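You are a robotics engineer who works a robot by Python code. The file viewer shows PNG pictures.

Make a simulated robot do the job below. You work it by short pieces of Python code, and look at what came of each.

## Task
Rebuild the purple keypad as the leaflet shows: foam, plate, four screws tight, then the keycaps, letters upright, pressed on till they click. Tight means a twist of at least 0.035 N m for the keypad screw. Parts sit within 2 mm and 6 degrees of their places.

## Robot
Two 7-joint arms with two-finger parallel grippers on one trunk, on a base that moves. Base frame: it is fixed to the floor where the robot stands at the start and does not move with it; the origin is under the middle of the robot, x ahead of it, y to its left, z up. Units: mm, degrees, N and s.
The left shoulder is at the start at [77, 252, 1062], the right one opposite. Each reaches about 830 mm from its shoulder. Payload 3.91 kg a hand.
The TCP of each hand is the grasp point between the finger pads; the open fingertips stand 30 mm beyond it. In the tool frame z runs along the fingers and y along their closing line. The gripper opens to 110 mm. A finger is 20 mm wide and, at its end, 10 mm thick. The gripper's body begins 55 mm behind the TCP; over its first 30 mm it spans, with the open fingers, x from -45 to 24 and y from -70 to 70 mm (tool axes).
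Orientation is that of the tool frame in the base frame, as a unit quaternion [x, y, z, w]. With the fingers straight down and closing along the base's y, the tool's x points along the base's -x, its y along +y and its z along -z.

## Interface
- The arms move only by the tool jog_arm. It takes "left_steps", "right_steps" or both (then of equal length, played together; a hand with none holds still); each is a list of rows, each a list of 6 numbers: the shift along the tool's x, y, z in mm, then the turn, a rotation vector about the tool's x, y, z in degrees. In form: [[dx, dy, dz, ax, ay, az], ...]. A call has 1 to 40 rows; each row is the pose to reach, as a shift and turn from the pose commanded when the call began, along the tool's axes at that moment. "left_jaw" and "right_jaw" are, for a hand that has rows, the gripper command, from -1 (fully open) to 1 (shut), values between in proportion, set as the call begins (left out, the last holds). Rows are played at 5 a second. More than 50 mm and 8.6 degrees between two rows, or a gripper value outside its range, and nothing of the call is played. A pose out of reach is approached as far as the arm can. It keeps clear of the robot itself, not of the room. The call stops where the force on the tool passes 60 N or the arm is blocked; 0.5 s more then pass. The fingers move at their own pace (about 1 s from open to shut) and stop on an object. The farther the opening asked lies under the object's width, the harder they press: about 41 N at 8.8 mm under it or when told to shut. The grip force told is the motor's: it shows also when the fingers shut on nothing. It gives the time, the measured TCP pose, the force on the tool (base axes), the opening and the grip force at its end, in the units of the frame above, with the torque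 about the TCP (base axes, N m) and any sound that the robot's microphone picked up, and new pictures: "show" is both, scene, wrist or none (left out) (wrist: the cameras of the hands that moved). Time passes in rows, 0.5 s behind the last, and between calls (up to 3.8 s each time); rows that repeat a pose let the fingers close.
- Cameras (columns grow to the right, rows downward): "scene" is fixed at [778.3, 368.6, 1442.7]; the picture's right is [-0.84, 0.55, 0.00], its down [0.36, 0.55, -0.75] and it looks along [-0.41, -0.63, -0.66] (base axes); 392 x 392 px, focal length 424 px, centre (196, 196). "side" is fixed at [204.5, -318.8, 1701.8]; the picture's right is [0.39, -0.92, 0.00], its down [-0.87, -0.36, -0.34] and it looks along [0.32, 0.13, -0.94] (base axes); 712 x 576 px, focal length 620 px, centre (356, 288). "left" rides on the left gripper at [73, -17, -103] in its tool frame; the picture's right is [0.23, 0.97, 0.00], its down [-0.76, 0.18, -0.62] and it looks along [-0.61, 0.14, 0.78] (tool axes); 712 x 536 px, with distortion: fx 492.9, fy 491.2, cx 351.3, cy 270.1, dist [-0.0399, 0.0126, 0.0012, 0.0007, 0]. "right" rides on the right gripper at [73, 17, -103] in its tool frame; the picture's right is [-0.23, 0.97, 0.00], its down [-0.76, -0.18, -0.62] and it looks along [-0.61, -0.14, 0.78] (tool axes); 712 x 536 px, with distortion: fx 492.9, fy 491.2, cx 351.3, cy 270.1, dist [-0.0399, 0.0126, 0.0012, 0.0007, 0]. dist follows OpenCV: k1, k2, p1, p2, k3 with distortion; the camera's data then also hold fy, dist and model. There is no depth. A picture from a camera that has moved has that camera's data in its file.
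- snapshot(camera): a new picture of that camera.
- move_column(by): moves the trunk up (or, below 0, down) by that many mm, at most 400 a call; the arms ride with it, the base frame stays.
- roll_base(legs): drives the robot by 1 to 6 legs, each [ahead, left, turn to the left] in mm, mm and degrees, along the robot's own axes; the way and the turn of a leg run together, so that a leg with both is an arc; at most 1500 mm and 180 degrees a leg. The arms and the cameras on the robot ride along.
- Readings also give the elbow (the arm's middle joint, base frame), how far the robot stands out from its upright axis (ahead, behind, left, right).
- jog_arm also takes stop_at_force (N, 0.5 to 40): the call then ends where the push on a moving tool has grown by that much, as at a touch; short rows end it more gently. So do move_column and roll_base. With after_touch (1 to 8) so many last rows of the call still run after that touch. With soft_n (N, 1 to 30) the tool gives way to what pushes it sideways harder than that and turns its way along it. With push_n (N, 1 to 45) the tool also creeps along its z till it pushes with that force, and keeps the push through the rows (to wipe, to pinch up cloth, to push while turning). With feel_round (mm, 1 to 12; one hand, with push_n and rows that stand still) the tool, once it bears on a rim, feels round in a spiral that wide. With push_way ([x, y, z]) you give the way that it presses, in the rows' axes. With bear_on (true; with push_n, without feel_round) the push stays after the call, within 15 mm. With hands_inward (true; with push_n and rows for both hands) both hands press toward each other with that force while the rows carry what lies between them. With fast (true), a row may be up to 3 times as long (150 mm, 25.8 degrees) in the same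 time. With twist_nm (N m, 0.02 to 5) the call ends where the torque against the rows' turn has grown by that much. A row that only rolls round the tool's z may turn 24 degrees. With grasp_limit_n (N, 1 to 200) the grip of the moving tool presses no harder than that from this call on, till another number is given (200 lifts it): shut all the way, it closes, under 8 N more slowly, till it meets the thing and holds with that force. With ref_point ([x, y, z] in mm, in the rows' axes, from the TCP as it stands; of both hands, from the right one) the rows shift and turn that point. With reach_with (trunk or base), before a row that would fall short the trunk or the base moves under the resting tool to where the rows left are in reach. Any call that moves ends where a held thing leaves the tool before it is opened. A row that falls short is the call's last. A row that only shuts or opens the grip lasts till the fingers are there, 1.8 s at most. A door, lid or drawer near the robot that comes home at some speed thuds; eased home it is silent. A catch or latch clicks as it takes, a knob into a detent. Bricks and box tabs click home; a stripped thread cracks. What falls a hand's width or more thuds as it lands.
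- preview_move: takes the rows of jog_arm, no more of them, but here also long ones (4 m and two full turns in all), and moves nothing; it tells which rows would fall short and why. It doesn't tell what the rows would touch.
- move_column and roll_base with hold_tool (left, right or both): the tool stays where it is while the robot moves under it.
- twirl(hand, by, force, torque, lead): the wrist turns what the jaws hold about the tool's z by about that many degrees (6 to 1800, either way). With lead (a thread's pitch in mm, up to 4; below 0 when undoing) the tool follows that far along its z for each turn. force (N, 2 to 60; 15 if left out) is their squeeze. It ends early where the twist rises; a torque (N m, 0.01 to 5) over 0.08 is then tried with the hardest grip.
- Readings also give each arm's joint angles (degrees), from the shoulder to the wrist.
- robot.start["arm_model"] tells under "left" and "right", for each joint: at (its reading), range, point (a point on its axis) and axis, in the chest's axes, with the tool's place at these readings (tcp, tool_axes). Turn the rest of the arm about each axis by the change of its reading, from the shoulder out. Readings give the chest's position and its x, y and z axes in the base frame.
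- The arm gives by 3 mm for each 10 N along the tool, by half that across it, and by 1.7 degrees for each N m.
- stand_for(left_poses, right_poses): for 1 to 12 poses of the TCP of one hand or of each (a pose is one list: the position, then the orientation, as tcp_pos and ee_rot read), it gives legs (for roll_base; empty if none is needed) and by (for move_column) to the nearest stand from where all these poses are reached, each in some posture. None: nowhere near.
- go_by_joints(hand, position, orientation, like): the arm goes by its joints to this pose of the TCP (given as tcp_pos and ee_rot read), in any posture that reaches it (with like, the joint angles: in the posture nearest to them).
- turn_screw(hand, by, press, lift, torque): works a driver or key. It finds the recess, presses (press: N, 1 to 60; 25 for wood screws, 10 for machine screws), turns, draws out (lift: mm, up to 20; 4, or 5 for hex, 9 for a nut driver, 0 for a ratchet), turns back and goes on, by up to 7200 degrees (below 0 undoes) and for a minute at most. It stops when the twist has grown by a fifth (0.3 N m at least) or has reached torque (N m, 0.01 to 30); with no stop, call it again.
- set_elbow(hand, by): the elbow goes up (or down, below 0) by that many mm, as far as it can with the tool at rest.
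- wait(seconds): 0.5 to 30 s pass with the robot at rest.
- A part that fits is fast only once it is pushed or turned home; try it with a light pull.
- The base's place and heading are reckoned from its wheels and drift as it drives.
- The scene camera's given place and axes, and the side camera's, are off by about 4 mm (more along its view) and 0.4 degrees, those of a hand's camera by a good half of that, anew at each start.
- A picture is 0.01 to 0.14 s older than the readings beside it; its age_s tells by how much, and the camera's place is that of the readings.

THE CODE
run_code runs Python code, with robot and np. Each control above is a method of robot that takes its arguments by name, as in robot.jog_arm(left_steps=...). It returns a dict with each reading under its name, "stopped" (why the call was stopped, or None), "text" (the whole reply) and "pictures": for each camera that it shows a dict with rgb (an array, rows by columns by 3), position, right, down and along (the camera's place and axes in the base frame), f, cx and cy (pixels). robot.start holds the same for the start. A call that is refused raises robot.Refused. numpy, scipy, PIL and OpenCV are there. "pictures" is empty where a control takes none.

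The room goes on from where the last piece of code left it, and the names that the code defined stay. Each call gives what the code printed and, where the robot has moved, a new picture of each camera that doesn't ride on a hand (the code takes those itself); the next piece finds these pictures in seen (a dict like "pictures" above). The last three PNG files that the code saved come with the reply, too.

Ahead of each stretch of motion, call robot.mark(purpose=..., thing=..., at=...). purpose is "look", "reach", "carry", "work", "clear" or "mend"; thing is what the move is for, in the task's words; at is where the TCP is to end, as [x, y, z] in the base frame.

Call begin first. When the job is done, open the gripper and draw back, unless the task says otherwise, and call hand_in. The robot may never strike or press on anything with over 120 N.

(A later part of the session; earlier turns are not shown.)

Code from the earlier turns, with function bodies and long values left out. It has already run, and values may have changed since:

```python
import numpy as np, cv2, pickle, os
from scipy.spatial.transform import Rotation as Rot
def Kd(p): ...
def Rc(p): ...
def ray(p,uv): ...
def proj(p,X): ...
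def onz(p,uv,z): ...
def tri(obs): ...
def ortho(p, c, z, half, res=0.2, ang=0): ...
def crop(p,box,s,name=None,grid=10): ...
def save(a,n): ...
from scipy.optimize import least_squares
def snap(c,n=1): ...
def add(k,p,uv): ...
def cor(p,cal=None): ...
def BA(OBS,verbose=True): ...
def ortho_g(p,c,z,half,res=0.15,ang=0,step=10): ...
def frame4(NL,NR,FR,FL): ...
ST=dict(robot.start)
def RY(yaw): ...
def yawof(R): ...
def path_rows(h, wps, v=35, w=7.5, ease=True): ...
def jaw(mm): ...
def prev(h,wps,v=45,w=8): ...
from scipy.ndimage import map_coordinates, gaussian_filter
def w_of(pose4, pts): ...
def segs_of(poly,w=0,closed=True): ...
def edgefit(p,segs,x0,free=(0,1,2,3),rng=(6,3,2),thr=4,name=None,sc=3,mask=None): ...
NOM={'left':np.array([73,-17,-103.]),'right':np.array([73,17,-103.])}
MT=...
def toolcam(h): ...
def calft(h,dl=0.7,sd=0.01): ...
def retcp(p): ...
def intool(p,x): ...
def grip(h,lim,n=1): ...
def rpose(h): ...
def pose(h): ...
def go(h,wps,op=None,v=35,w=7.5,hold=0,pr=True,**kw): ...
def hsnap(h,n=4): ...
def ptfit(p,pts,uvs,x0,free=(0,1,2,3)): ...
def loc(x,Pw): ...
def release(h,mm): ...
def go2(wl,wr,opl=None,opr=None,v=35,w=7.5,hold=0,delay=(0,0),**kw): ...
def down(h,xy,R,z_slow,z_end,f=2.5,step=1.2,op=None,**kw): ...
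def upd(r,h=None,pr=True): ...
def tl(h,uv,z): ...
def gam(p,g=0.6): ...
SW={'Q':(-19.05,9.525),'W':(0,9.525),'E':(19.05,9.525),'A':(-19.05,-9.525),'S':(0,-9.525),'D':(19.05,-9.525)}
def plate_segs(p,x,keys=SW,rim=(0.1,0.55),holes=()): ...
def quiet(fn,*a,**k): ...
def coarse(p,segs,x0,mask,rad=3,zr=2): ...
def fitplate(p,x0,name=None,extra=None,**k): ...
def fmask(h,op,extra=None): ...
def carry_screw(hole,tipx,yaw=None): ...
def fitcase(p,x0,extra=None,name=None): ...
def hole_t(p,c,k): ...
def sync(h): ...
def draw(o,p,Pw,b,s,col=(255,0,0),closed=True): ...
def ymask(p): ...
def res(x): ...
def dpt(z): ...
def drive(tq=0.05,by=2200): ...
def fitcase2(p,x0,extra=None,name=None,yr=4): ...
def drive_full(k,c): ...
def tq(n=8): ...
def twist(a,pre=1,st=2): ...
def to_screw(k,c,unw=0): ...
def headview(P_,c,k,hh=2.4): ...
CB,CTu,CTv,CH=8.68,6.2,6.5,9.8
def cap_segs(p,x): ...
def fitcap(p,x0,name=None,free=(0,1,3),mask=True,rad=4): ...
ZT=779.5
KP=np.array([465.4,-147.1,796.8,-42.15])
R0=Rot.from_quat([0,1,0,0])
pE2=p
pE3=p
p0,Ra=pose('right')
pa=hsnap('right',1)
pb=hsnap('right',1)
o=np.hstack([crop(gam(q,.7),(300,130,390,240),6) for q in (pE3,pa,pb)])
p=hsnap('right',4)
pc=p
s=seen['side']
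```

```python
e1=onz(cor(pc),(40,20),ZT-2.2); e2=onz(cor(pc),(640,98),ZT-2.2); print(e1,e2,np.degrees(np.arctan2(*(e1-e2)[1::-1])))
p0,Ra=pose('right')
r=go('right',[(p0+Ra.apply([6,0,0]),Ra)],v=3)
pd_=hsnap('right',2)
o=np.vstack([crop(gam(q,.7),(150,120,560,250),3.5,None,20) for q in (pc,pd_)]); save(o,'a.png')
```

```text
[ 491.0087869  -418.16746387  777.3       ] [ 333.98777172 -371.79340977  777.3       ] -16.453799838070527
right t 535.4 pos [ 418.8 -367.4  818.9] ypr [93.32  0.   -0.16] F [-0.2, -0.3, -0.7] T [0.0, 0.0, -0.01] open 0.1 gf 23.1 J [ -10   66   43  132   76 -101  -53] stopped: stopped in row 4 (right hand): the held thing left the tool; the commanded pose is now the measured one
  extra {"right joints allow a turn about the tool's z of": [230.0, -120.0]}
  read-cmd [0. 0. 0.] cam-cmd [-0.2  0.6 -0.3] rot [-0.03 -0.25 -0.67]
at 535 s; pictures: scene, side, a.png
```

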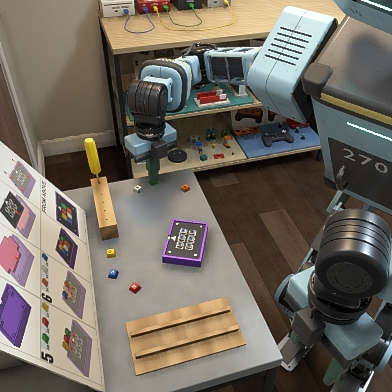

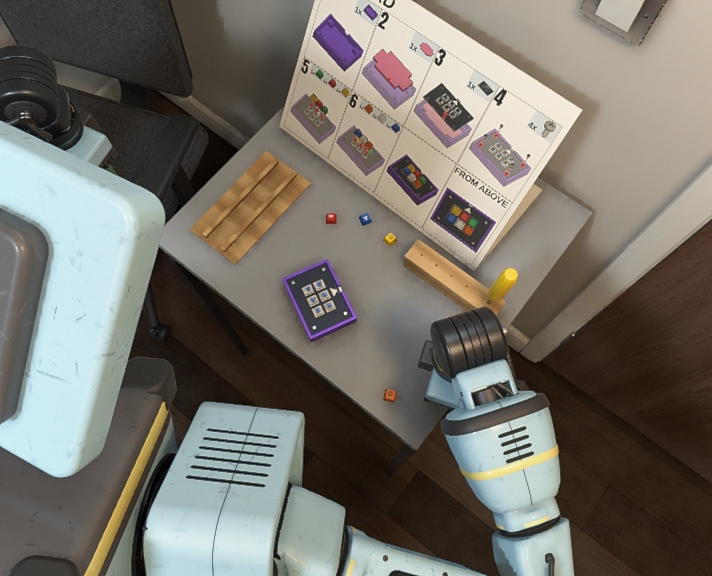

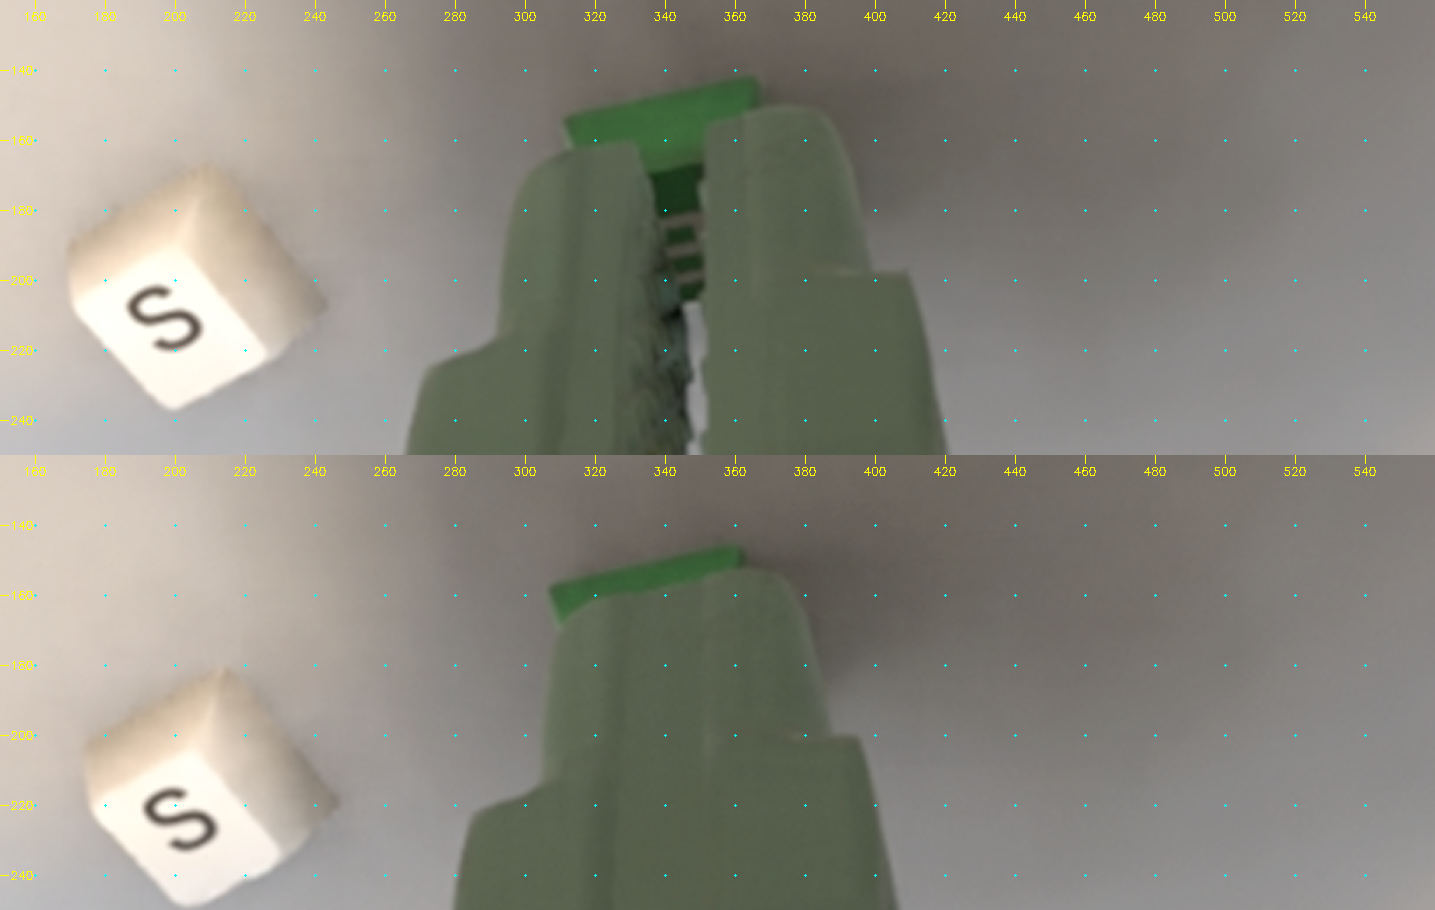

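```python
robot.mark(purpose='mend',thing='green keycap',at=[420.,-366.,811.])
p0,Ra=pose('right')
r=go('right',[(p0+[1.5,1,2],Ra)],op=25,hold=1,grasp_limit_n=200)
p=hsnap('right',3)
x=fitcap(p,[*p['tcp'][:2],779.5,93],'a.png'); print(intool(p,x))
r=go('right',[(np.r_[x[:2],816],x[3]),(np.r_[x[:2],810.3],x[3])],v=4,hold=1)
p=hsnap('right',3); pE4=p
x=fitcap(p,[*p['tcp'][:2],779.5,93],'b.png'); print(intool(p,x))
```

```text
right t 535.9 pos [ 421.7 -365.9  821.9] ypr [93.32  0.17 -0.16] F [-1.1, -0.2, 0.3] T [-0.02, 0.0, -0.03] open 25.3 gf 0.1 J [  -9   66   43  132   76 -101  -53] stopped: None
  extra {"right joints allow a turn about the tool's z of": [230.0, -120.0]}
  read-cmd [1.4 0.5 1. ] cam-cmd [-0.1  0.8 -0. ] rot [-0.05 -0.24 -0.55]
fit [ 421.14 -365.89  779.5    94.53] n 140 mad 0.17 seg [0.2, 0.2, 0.2, 0.1, -0.8, 0.4, 0.4, 0.4, -0.3, 0.0, 0.0, 0.0]
[-0.46 -0.88 41.4   0.65]
right t 537.1 pos [ 421.8 -365.   810.5] ypr [93.81  0.17 -0.16] F [-0.2, -0.2, 0.4] T [0.0, -0.01, -0.01] open 25.3 gf 0.2 J [-10  66  41 131  75 -99 -54] stopped: None
  extra {"right joints allow a turn about the tool's z of": [230.0, -120.0]}
  read-cmd [0.7 0.9 0.2] cam-cmd [-0.5 -0.6 -0.6] rot [ 0.01 -0.26 -0.81]
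fit [ 421.63 -366.72  779.5    94.22] n 133 mad 0.13 seg [-0.1, -0.1, -0.1, 0.2, 1.0, -0.1, -0.1, -0.1, 0.9, -0.0, -0.0, -0.0]
[ 0.87 -0.42 30.8  -0.31]
at 537 s; pictures: scene, side, a.png, b.png
```

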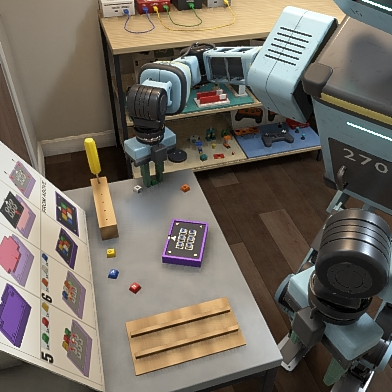

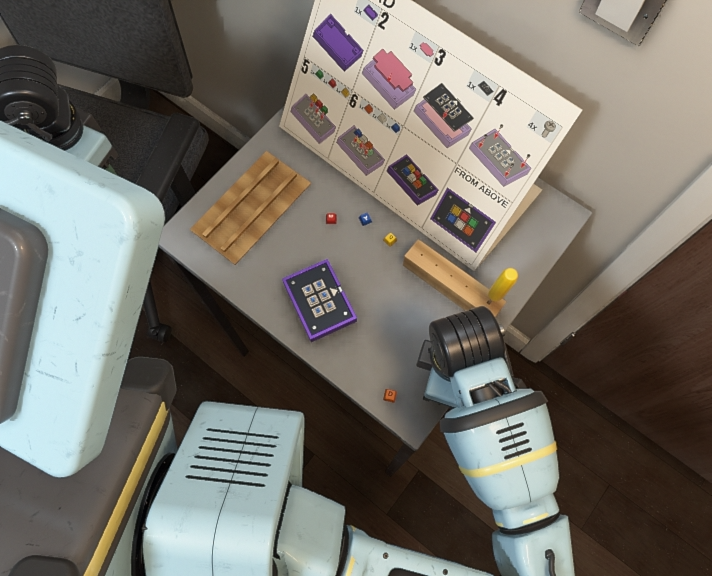

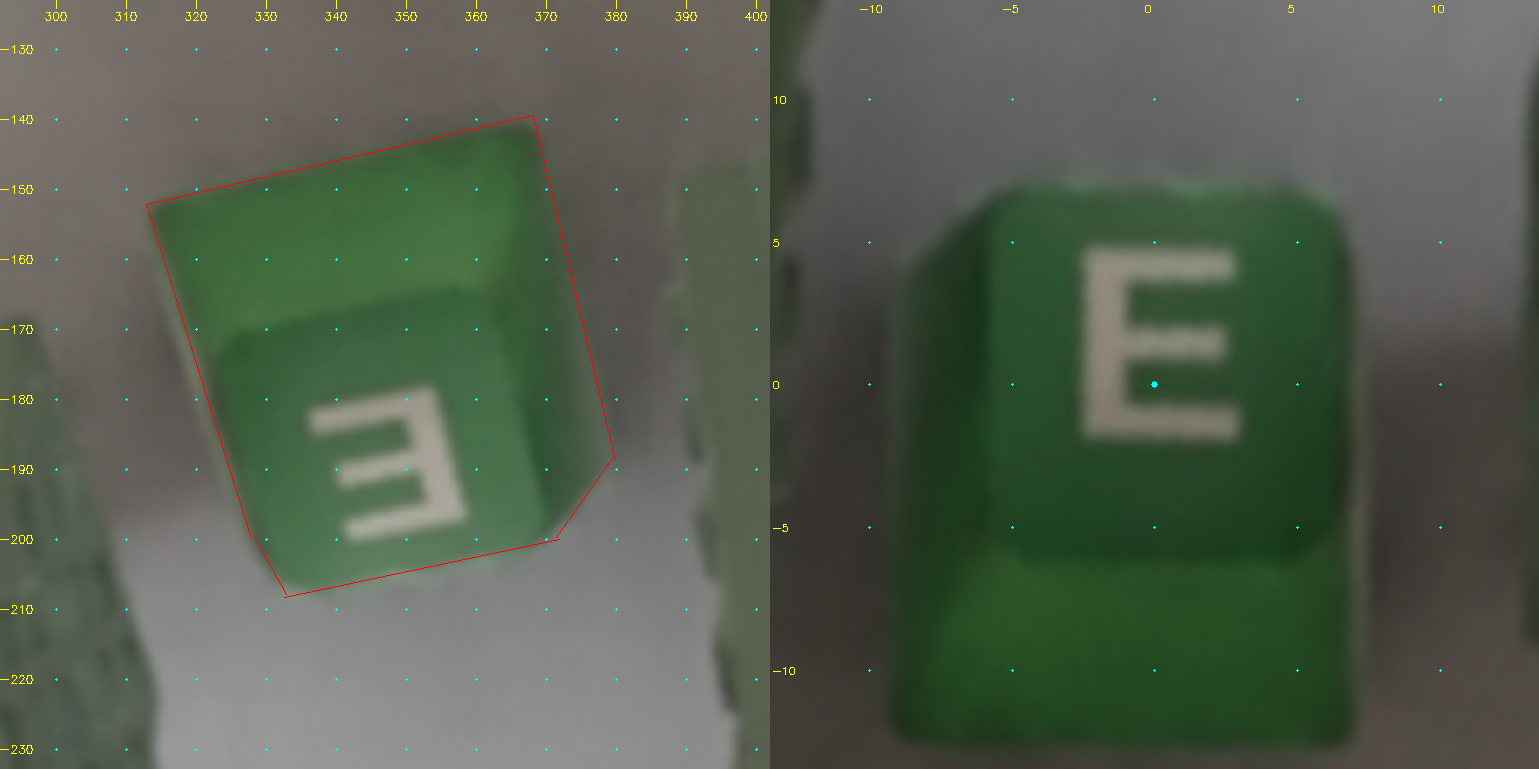

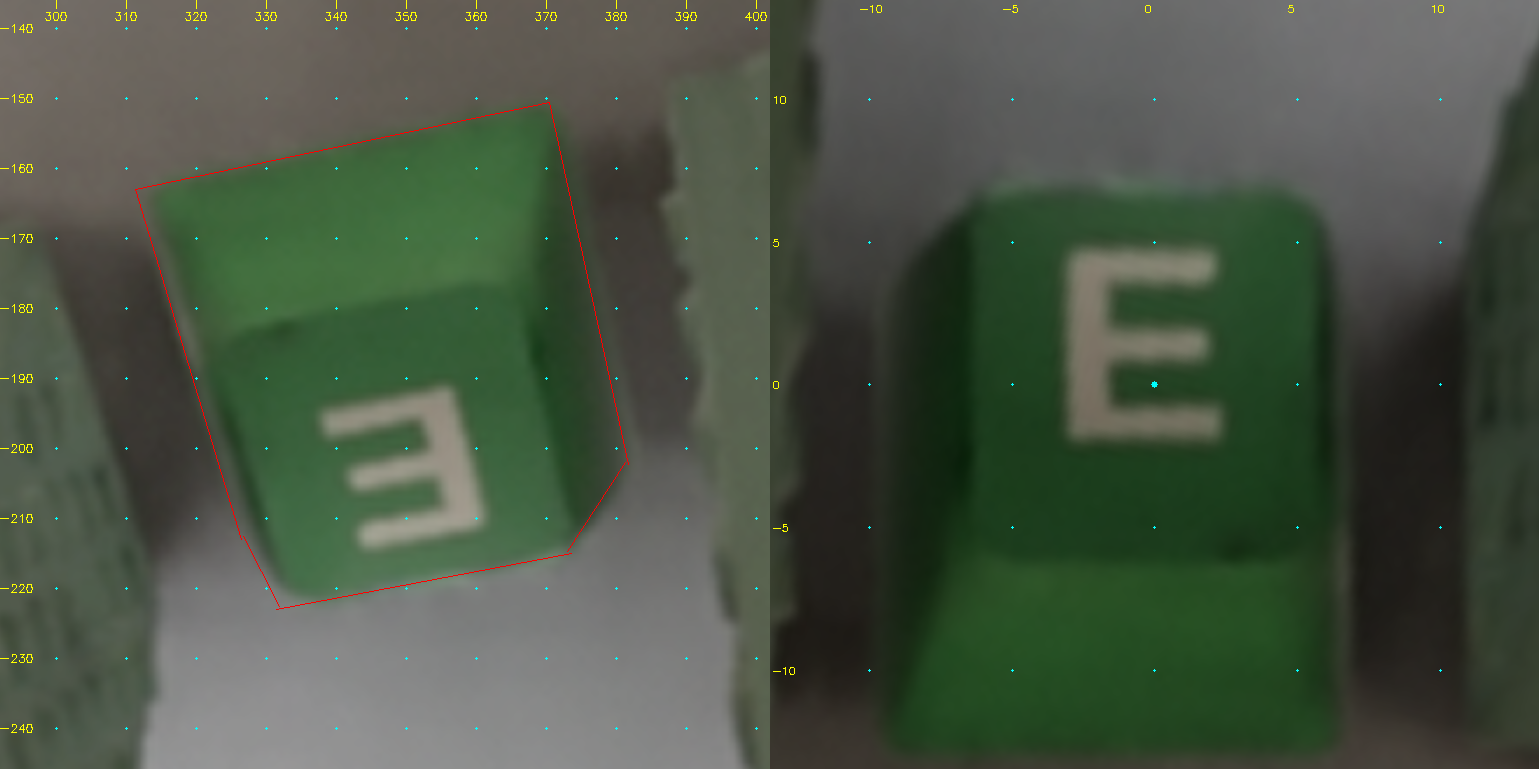

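```python
r=release('right',15.7); L=[snap('right',1)]
p0,Ra=pose('right')
r=go('right',[(p0+[0,2,7.5],Ra)],v=8,hold=1); L.append(snap('right',1))
r=go('right',[(p0+[0,17,7.5],Ra)],v=15,hold=1); L.append(snap('right',1))
o=np.hstack([crop(gam(q,.7),(300,130,390,240),6) for q in L]); save(o,'a.png')
```

```text
right t 537.7 pos [ 421.5 -365.1  810.9] ypr [93.81  0.17 -0.16] F [0.1, -0.9, 1.1] T [0.01, 0.01, 0.01] open 17.4 gf 5.6 J [-10  66  42 131  75 -99 -54] stopped: None
  extra {'left_mean force': [-0.05, -0.24, 0.13], 'right_mean force': [-0.34, -0.08, 0.69], "right joints allow a turn about the tool's z of": [230.0, -120.0]}
right t 538.3 pos [ 423.6 -363.8  818.5] ypr [93.81  0.17 -0.32] F [-0.6, 0.0, 0.1] T [0.01, -0.02, -0.01] open 17.4 gf 4.1 J [  -9   67   42  132   76 -100  -53] stopped: None
  extra {"right joints allow a turn about the tool's z of": [230.0, -120.0]}
right t 538.9 pos [ 422.5 -348.   818.6] ypr [93.81  0.17 -0.16] F [-0.4, 0.2, 0.3] T [0.01, 0.02, -0.01] open 17.5 gf 4.5 J [ -8  69  39 133  76 -99 -49] stopped: None
  extra {"right joints allow a turn about the tool's z of": [220.0, -120.0]}
at 539 s; pictures: scene, side, a.png
```

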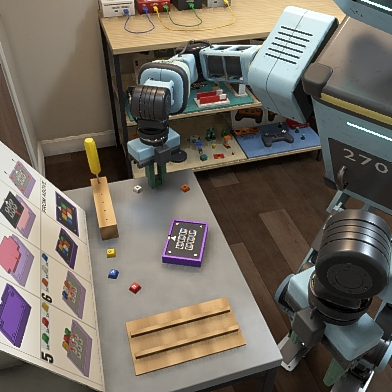

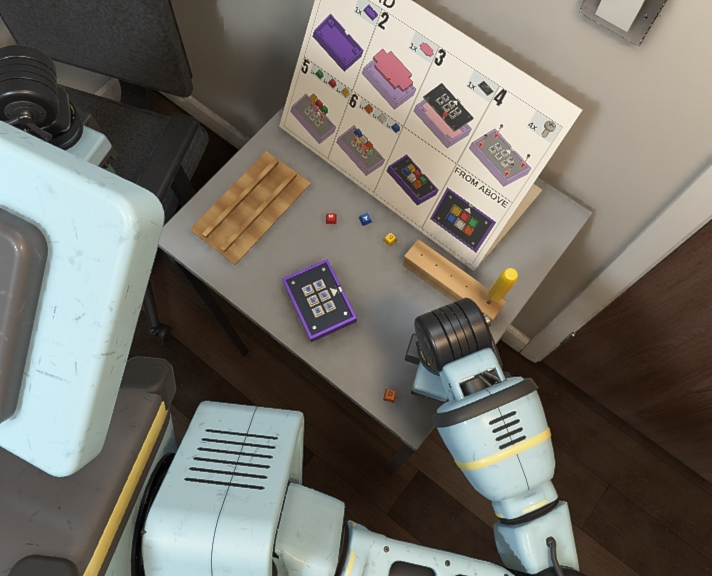

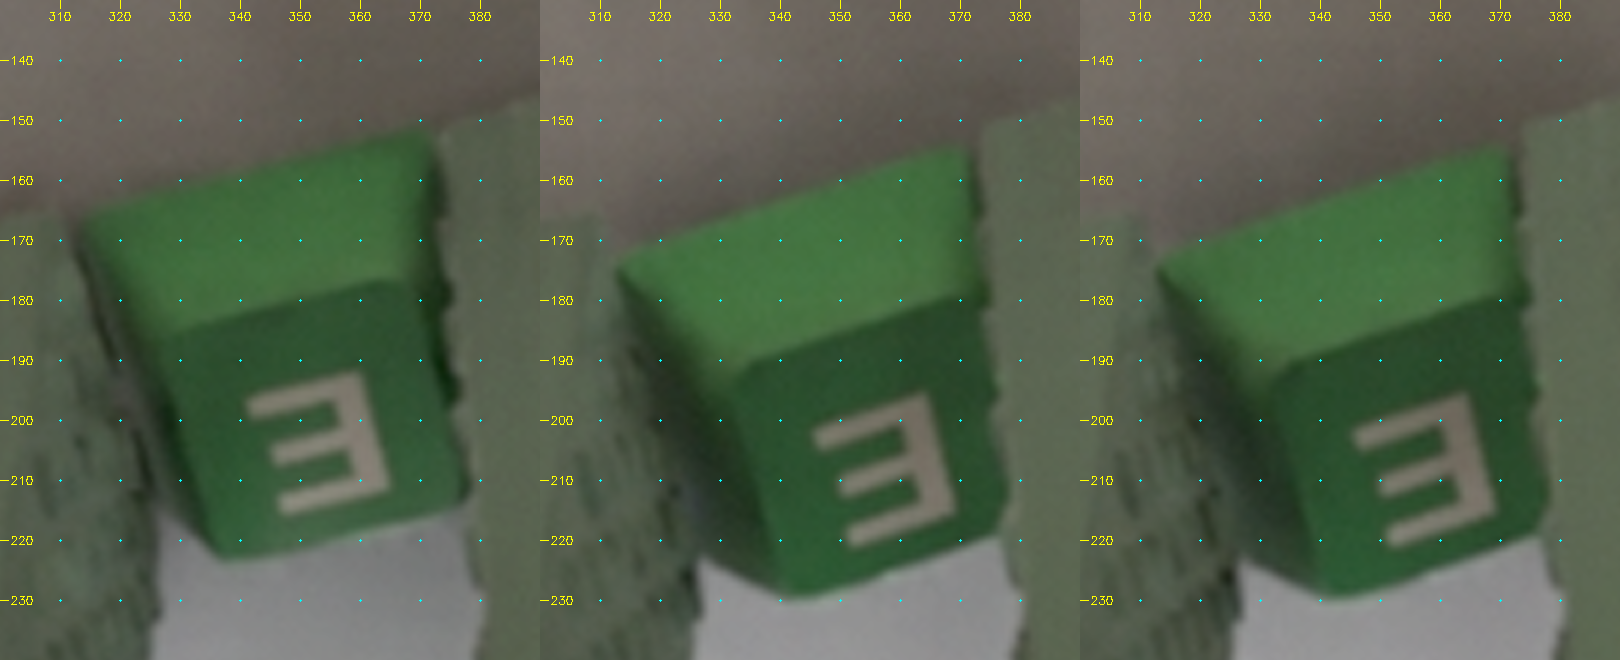

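```python
pE5=hsnap('right',10)
def astool(p):
    # picture re-expressed in a frame where the tool is at the origin with yaw 0 (z up)
    q=dict(p); R=RY(0); h=p['cam']; q['tcp']=np.zeros(3); q['Rt']=q['R']=R; q['position']=R.apply(NOM[h]); q['right'],q['down'],q['along']=R.apply(MT[h]); return q
print(CB,CTu,CTv,CH)
o=np.hstack([crop(gam(q,.7),(305,145,390,235),9,None,5) for q in (pE4,pE5)]); save(o,'a.png')
```

```text
read-cmd [1.4 0.9 0.8] cam-cmd [ 1.   1.7 -0.2] rot [-0.05 -0.38 -0.78]
8.68 6.2 6.5 9.8
at 539 s; pictures: a.png
```

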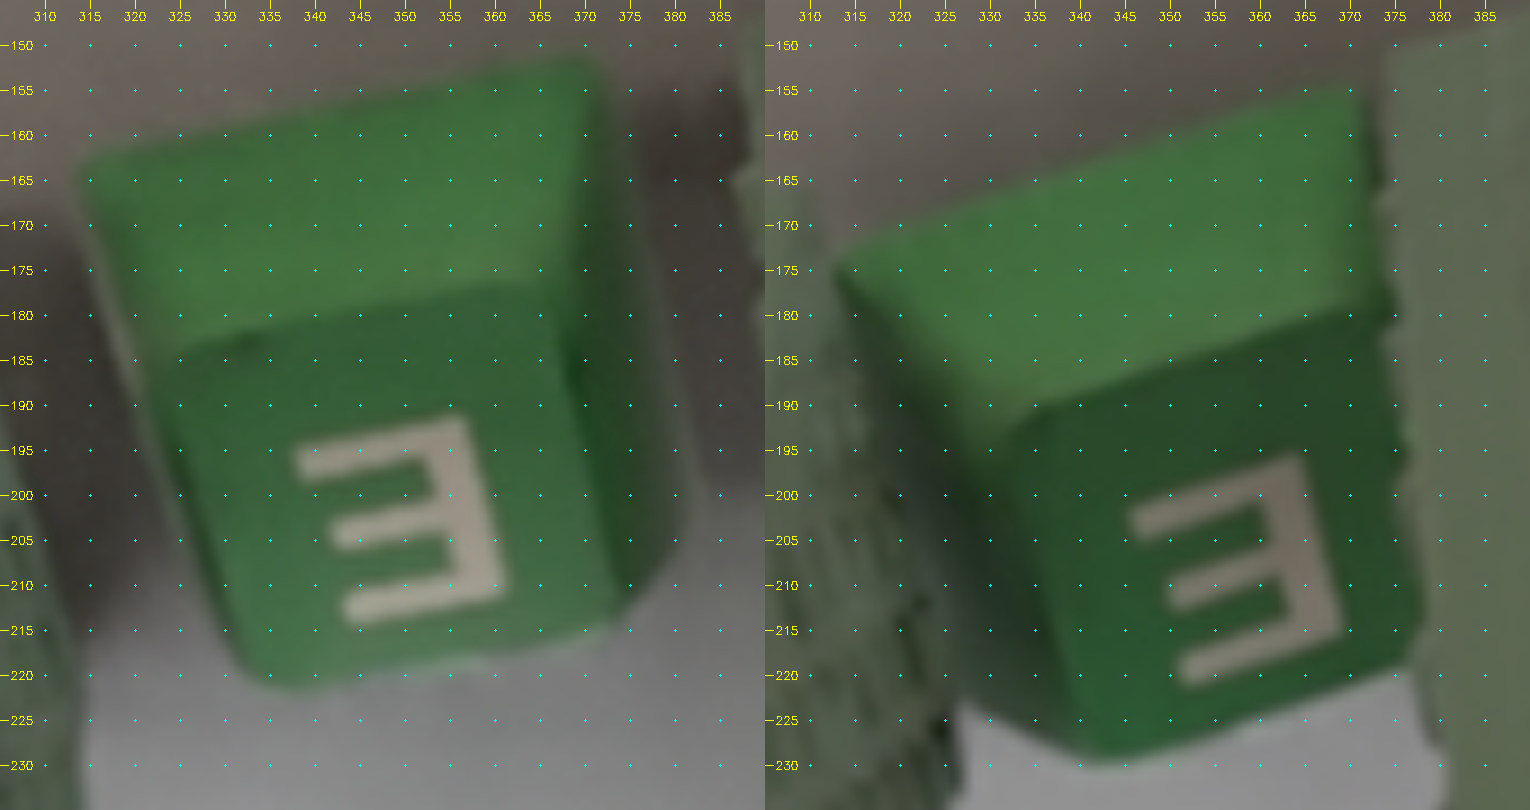

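```python
def edge_pts(p,a,b,rg=2.5,n=14):
    im=p['rgb'].astype(float); a=np.array(a,float); b=np.array(b,float); t=(b-a)/np.linalg.norm(b-a); nn=np.array([-t[1],t[0]]); s=np.arange(-rg-.75,rg+.76,.125); out=[]
    for k in np.linspace(0,1,n):
        pr=0
        for dt in (-1.5,-.5,.5,1.5):
            pts=a+(b-a)*k+s[:,None]*nn+dt*t; pr=pr+np.stack([map_coordinates(im[...,c],[pts[:,1],pts[:,0]],order=3) for c in range(3)],-1)
        df=pr[12:]-pr[:-12]; g=np.sqrt((df@[.3,.59,.11])**2+0.1*(df**2).sum(-1)); out.append(a+(b-a)*k+s[6:-6][g.argmax()]*nn)
    return np.array(out)
A0=astool(pE4); A1=astool(pE5)
x0=np.array([-0.87,-0.3,-30.8,-0.2,0,0])
ed0=[edge_pts(A0,(319,161.5),(366,151.5)),edge_pts(A0,(337,181),(360,176.5)),edge_pts(A0,(340,221.5),(368,216))]
ed1=[edge_pts(A1,(318,171.5),(366,155)),edge_pts(A1,(338,189.5),(367,179.5)),edge_pts(A1,(347,229.5),(372,221))]
P=[loc(x0,np.array([onz(cor(A0),u,x0[2]+h) for u in e])) for e,h in zip(ed0,(0,9.3,9.3))]
for q in P: print(q[[0,-1]].round(2).tolist(), np.polyfit(q[:,0],q[:,1],1).round(3))
l0=np.float32([(337.6,194.7),(356.6,191.2),(361.4,211.3),(343.7,214.8)]); l1=np.float32([(345.2,201.5),(364.4,195.2),(369.4,215.3),(351.6,221.2)])
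M,_=cv2.estimateAffine2D(l0-[332,186],l1); g0=A0['rgb'][186:220,332:367,0].astype(np.float32); g1=A1['rgb'][...,0].astype(np.float32)
mk=np.zeros(g1.shape,np.uint8); cv2.fillConvexPoly(mk,((l1-l1.mean(0))*1.3+l1.mean(0)).round().astype(np.int32),1)
cc,M=cv2.findTransformECC(g0,g1,M.astype(np.float32),cv2.MOTION_AFFINE,(3,200,1e-6),mk,1); l1=(l0-[332,186])@M[:,:2].T+M[:,2]; print(cc,l1.round(2))
PL=loc(x0,np.array([onz(cor(A0),u,x0[2]+9.3) for u in l0])); print(PL.round(2))
def res(x):
    r=[(proj(cor(A1),w_of(x,PL))-l1).ravel()*3]
    for q,e in zip(P,ed1):
        k=np.polyfit(q[:,0],q[:,1],1); ab=proj(cor(A1),w_of(x,[[u,np.polyval(k,u),q[0,2]] for u in (-5,5)])); t=ab[1]-ab[0]; t/=np.linalg.norm(t); r.append((e-ab[0])@[-t[1],t[0]])
    return np.concatenate(r)
so=least_squares(res,[0,0,-27,0,0,-14],loss='soft_l1',f_scale=.3); print(so.x.round(2),np.abs(so.fun).mean())
for z in (-29,-28,-27,-26,-25):
    so=least_squares(lambda y:res(np.r_[y[:2],z,y[2:]]),[0,0,0,0,-14],loss='soft_l1',f_scale=.3); print(z,so.x.round(2),so.cost)
```

```text
[[6.48, -8.69, -0.0], [-7.3, -8.7, -0.0]] [-0.004 -8.67 ]
[[1.55, -6.28, 9.3], [-4.87, -6.18, 9.3]] [-0.017 -6.253]
[[3.89, 6.84, 9.3], [-4.41, 6.77, 9.3]] [-0.009  6.755]
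0.9860334827993052 [[345.29 201.45]
 [364.2  195.21]
 [369.24 215.63]
 [351.63 221.7 ]]
[[ 2.43 -1.96  9.3 ]
 [-2.98 -1.86  9.3 ]
 [-2.9   4.84  9.3 ]
 [ 2.31  4.85  9.3 ]]
[ -1.09  -0.32 -26.41   0.62  -0.88 -14.02] 0.12809406213546218
-29 [  0.45  -0.53   1.41  -0.41 -13.22] 5.044148798013162
-28 [ -0.14  -0.48   1.01  -0.56 -13.77] 2.737362717286107
-27 [ -0.74  -0.39   0.7   -0.77 -13.99] 1.0405104719509217
-26 [ -1.33  -0.3    0.57  -0.93 -14.22] 0.8553969608458296
-25 [ -1.92  -0.31   0.41  -1.25 -15.06] 2.552154449019716
at 539 s; pictures: none, as the robot has not moved
```

```python
def Rz(a): return Rot.from_euler('z',a,degrees=True)
def tool_for(c,pos,yaw):
    Rc_=Rz(c[3])*Rot.from_rotvec(np.radians([c[5],-c[4],0])); Rw=Rz(yaw)*Rc_.inv()
    return np.array(pos)-Rw.apply(c[:3]),Rw*R0
cE=np.array([-1.1,-0.2,-26.4,0.4,-0.8,-14.0])
T,RT=tool_for(cE,w_of(KP,[*SW['E'],29]),KP[3]); print(T,yawof(RT))
p0,Ra=pose('right')
Rm=Ra*Rot.from_rotvec((Ra.inv()*RT).as_rotvec()*0.3)
wps=[(np.r_[p0[:2]+(T[:2]-p0[:2])*.3,852],Rm),(T,RT)]
prev('right',wps)
robot.mark(purpose='carry',thing='green keycap',at=[float(T[0]),float(T[1]),float(T[2]-19)])
r=go('right',wps,hold=2)
p=hsnap('right',4); pE6=p; save(p['rgb'],'a.png')
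o=np.hstack([crop(gam(q,.7),(305,145,390,235),9,None,5) for q in (pE5,pE6)]); save(o,'b.png')
```

```text
[ 456.53133331 -172.18835151  851.47500816] [-42.63540604  -0.69527017  14.00593684]
every row is in reach
right t 543.4 pos [ 458.1 -171.1  852.2] ypr [-43.22  -0.52  14.29] F [0.4, 0.7, 0.0] T [0.01, 0.02, -0.03] open 17.5 gf 5.2 J [-10 113  31 138  82 -57 126] stopped: None
  extra {'left_mean force': [0.34, 0.71, -0.45], 'right_mean force': [0.11, -0.03, 0.11], "right joints allow a turn about the tool's z of": [40.0, -300.0]}
  read-cmd [1.6 1.1 0.7] cam-cmd [2. 1. 1.] rot [ 0.25 -0.18 -0.65]
at 543 s; pictures: scene, side, a.png, b.png
```

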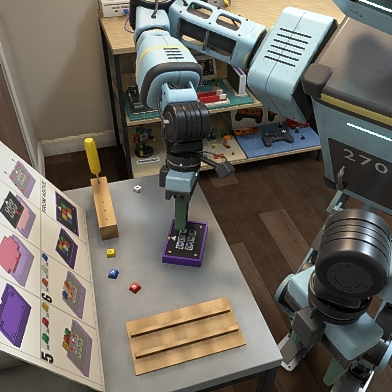

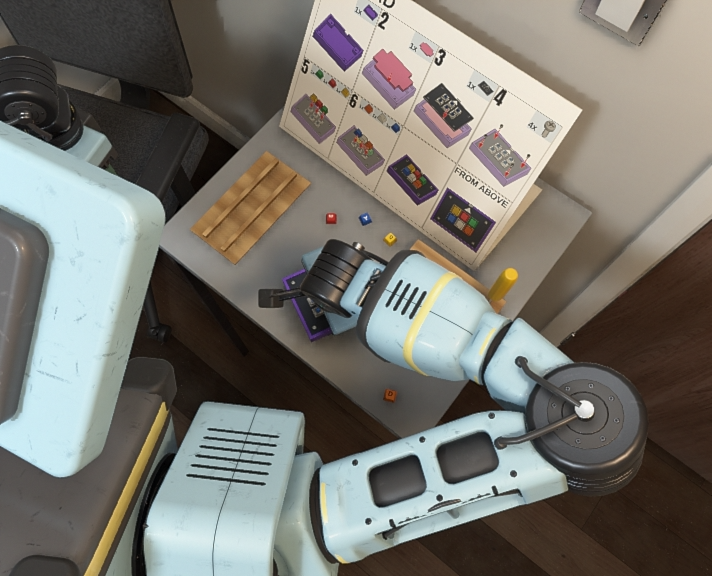

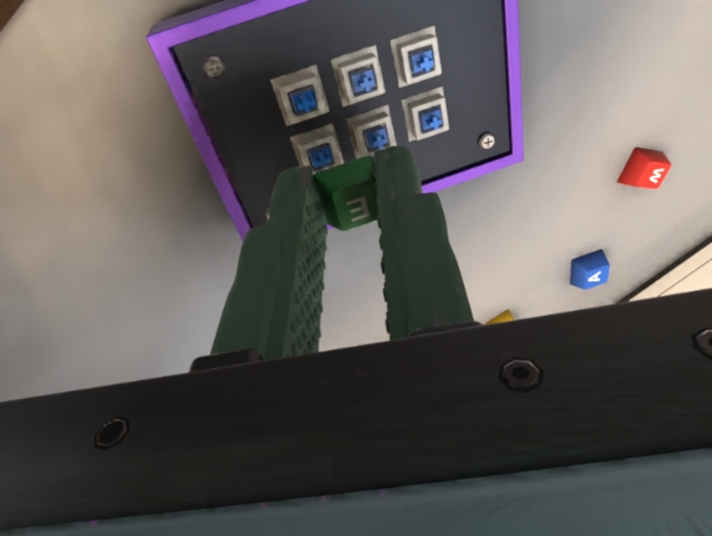

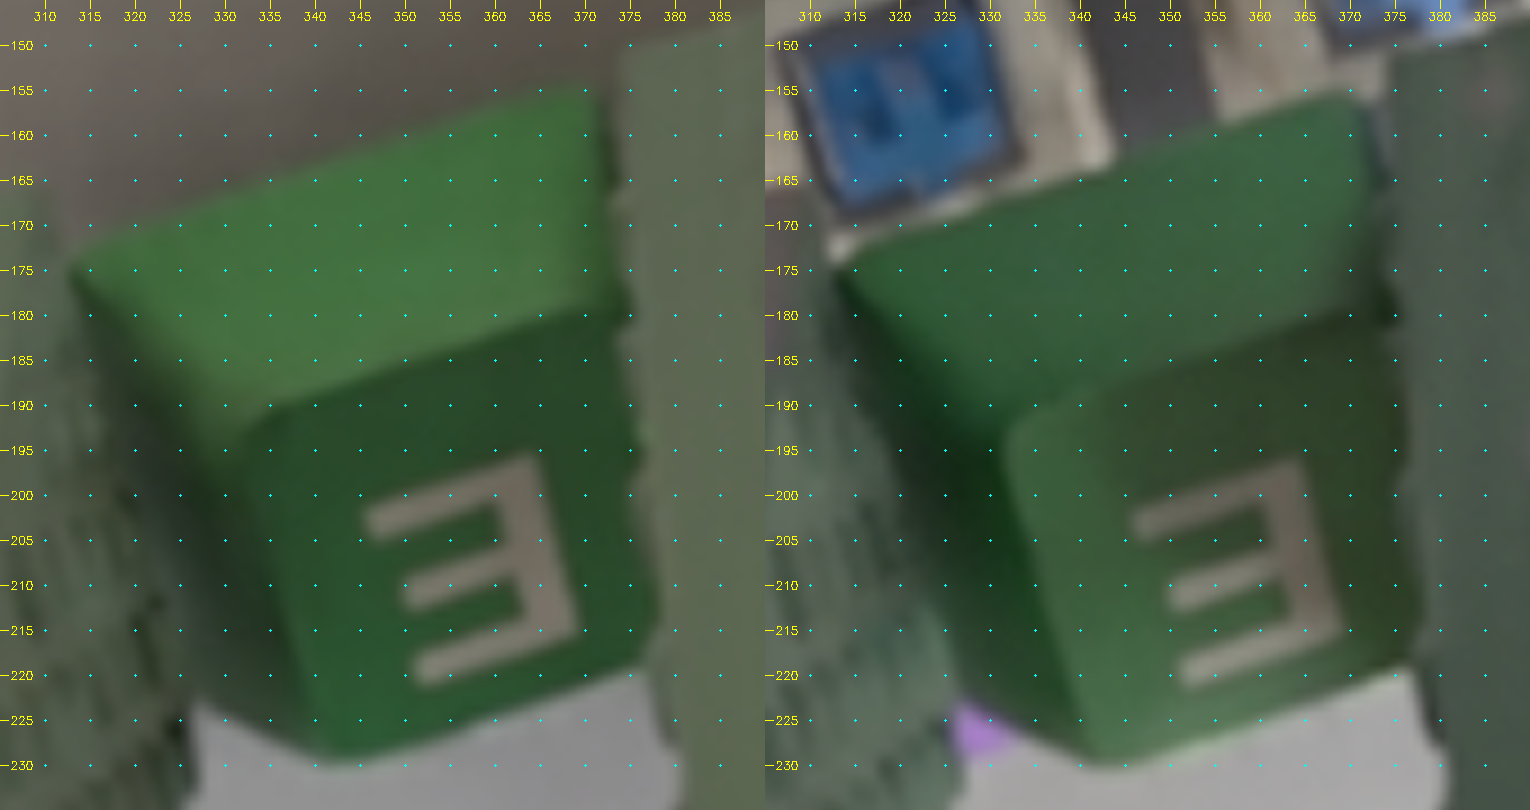

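```python
capbox=[(x,y,z) for x in (-9,10.5) for y in (-9,9) for z in (17,29)]
k1=fitplate(pE6,KP,'a.png',extra=capbox,rim=(0.7,0))
k2=fitplate(pE6,k1,None,extra=capbox,rim=None)
def drawsw(p,k,name,b=None,s=6,gm=.8):
    u=proj(cor(p),w_of(k,[[a,b_,c] for a in (-27,27) for b_ in (-18,18) for c in (0,10)]))
    if b is None: b=(int(max(0,u[:,0].min())),int(max(0,u[:,1].min())),int(u[:,0].max()),int(u[:,1].max()))
    o=crop(gam(p,gm),b,s,None,0)
    for m in SW.values():
        m=np.array(m)
        draw(o,p,w_of(k,[[*(m+d),10.3] for d in ((2,0),(-2,0))]),b,s); draw(o,p,w_of(k,[[*(m+d),10.3] for d in ((0,2),(0,-2))]),b,s)
        draw(o,p,w_of(k,[[*(m+5.7*np.array(d)),6] for d in ((1,1),(1,-1),(-1,-1),(-1,1))]),b,s,(0,255,0))
    save(o,name)
drawsw(pE6,k1,'b.png',s=7)
crop(gam(pE6,.8),(260,15,460,175),7,'c.png',0)
```

```text
fit [ 462.75 -147.76  795.89  -41.63] n 445 mad 0.38 
fit [ 461.91 -147.44  798.22  -41.73] n 145 mad 0.17
at 543 s; pictures: a.png, b.png, c.png
```

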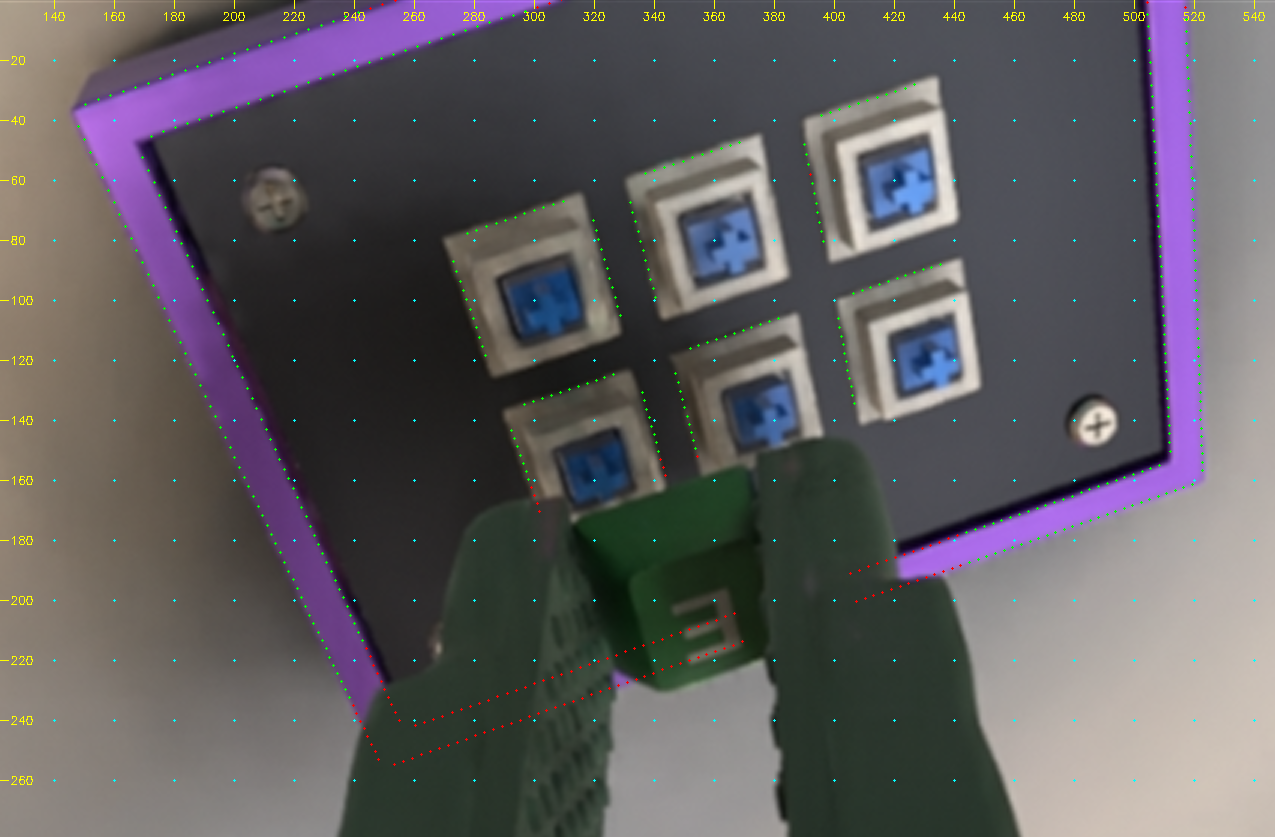

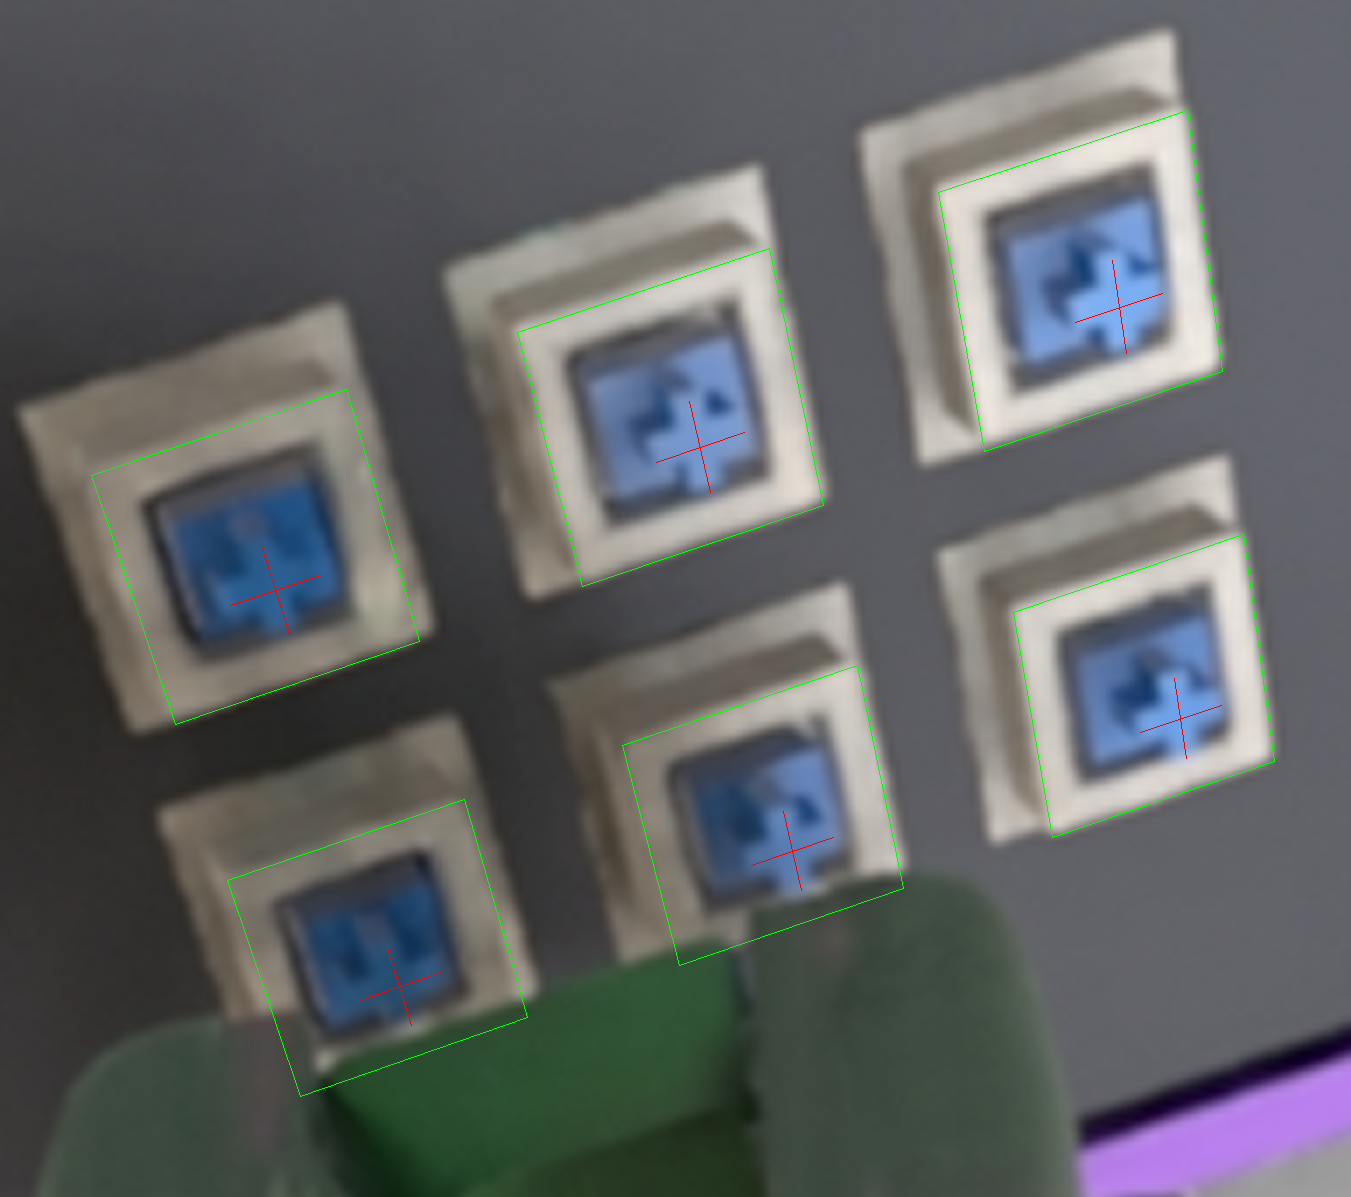

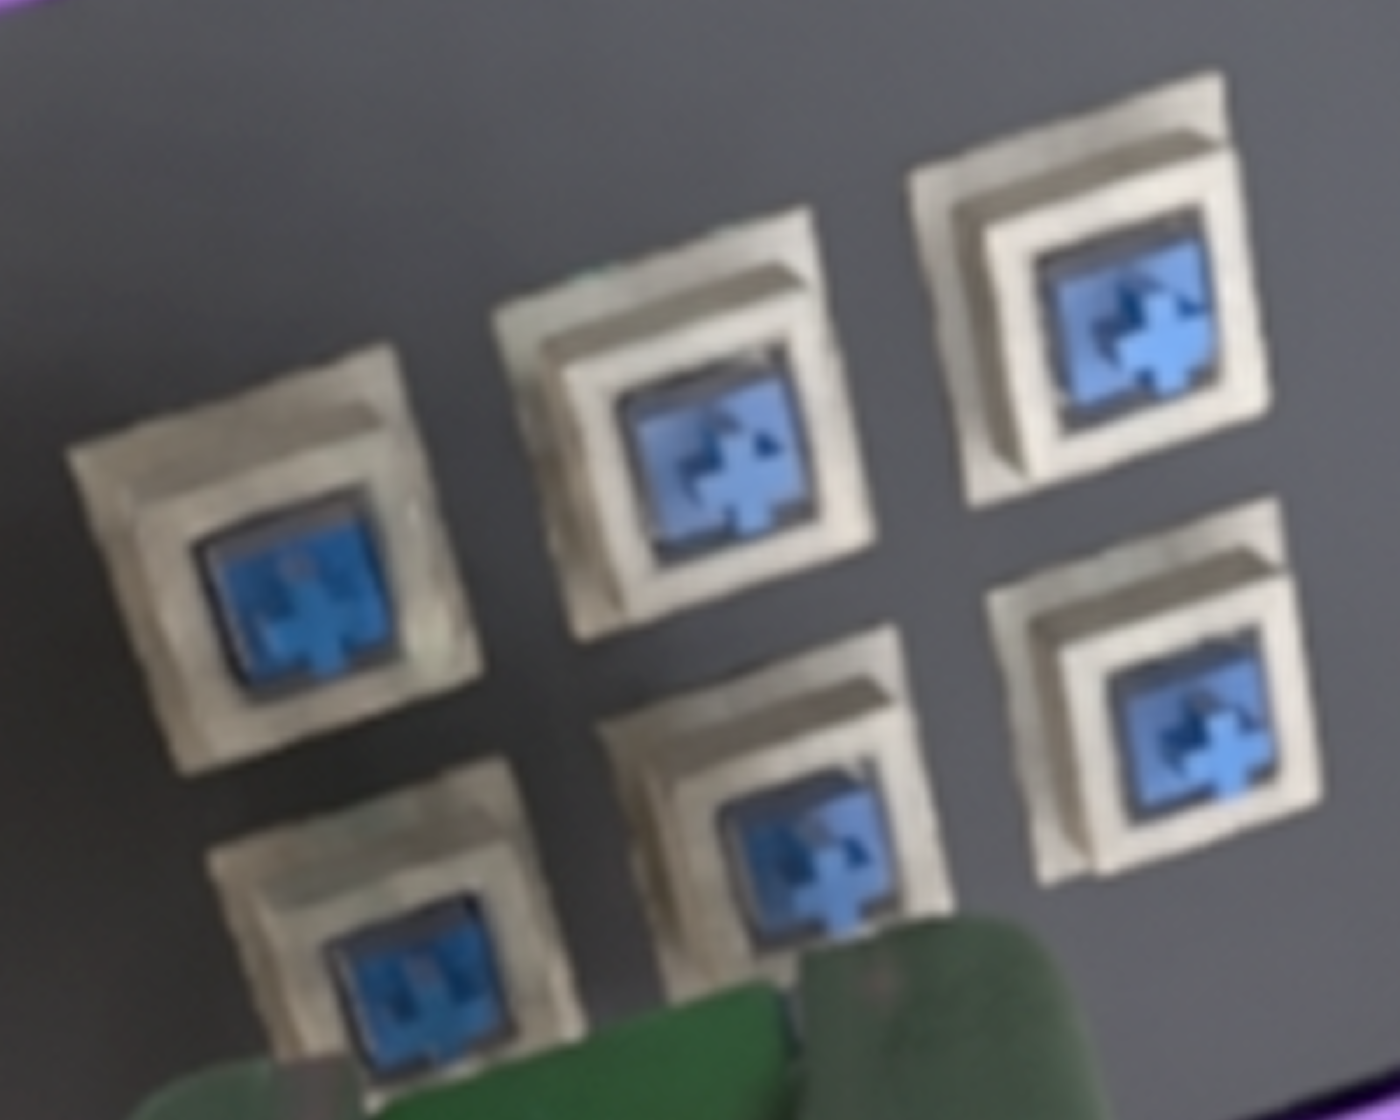

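```python
T,RT=tool_for(cE,w_of(k1,[*SW['E'],13.5]),k1[3])
r=go('right',[(T,RT)],v=6,hold=1)
p=hsnap('right',4); pE7=p
k3=fitplate(p,k1,'a.png',extra=capbox,rim=(0.7,0)); drawsw(p,k3,'b.png',s=6)
def caprel(p,c,k,key):
    Rw=p['Rt']*R0.inv(); pos=p['tcp']+Rw.apply(c[:3]); Rc_=Rw*Rz(c[3])*Rot.from_rotvec(np.radians([c[5],-c[4],0])); e=Rc_.as_euler('ZYX',degrees=True)
    return np.r_[loc(k,pos)-[*SW[key],0],(e[0]-k[3]+180)%360-180,e[1:]].round(2)
print(caprel(p,cE,k3,'E'))
```

```text
right t 544.5 pos [ 456.7 -172.8  834.5] ypr [-42.56  -1.12  14.24] F [-0.6, -0.6, 0.7] T [0.01, 0.01, 0.02] open 17.5 gf 4.6 J [-13 114  30 139  78 -55 127] stopped: None
  extra {"right joints allow a turn about the tool's z of": [40.0, -310.0]}
  read-cmd [ 3.1  0.7 -0.6] cam-cmd [ 1.7 -0.2 -0.7] rot [-0.01 -0.45 -0.49]
fit [ 461.83 -147.22  796.42  -41.61] n 437 mad 0.37 
[-0.2   1.05 12.97 -0.02  0.    0.  ]
at 545 s; pictures: scene, side, a.png, b.png
```

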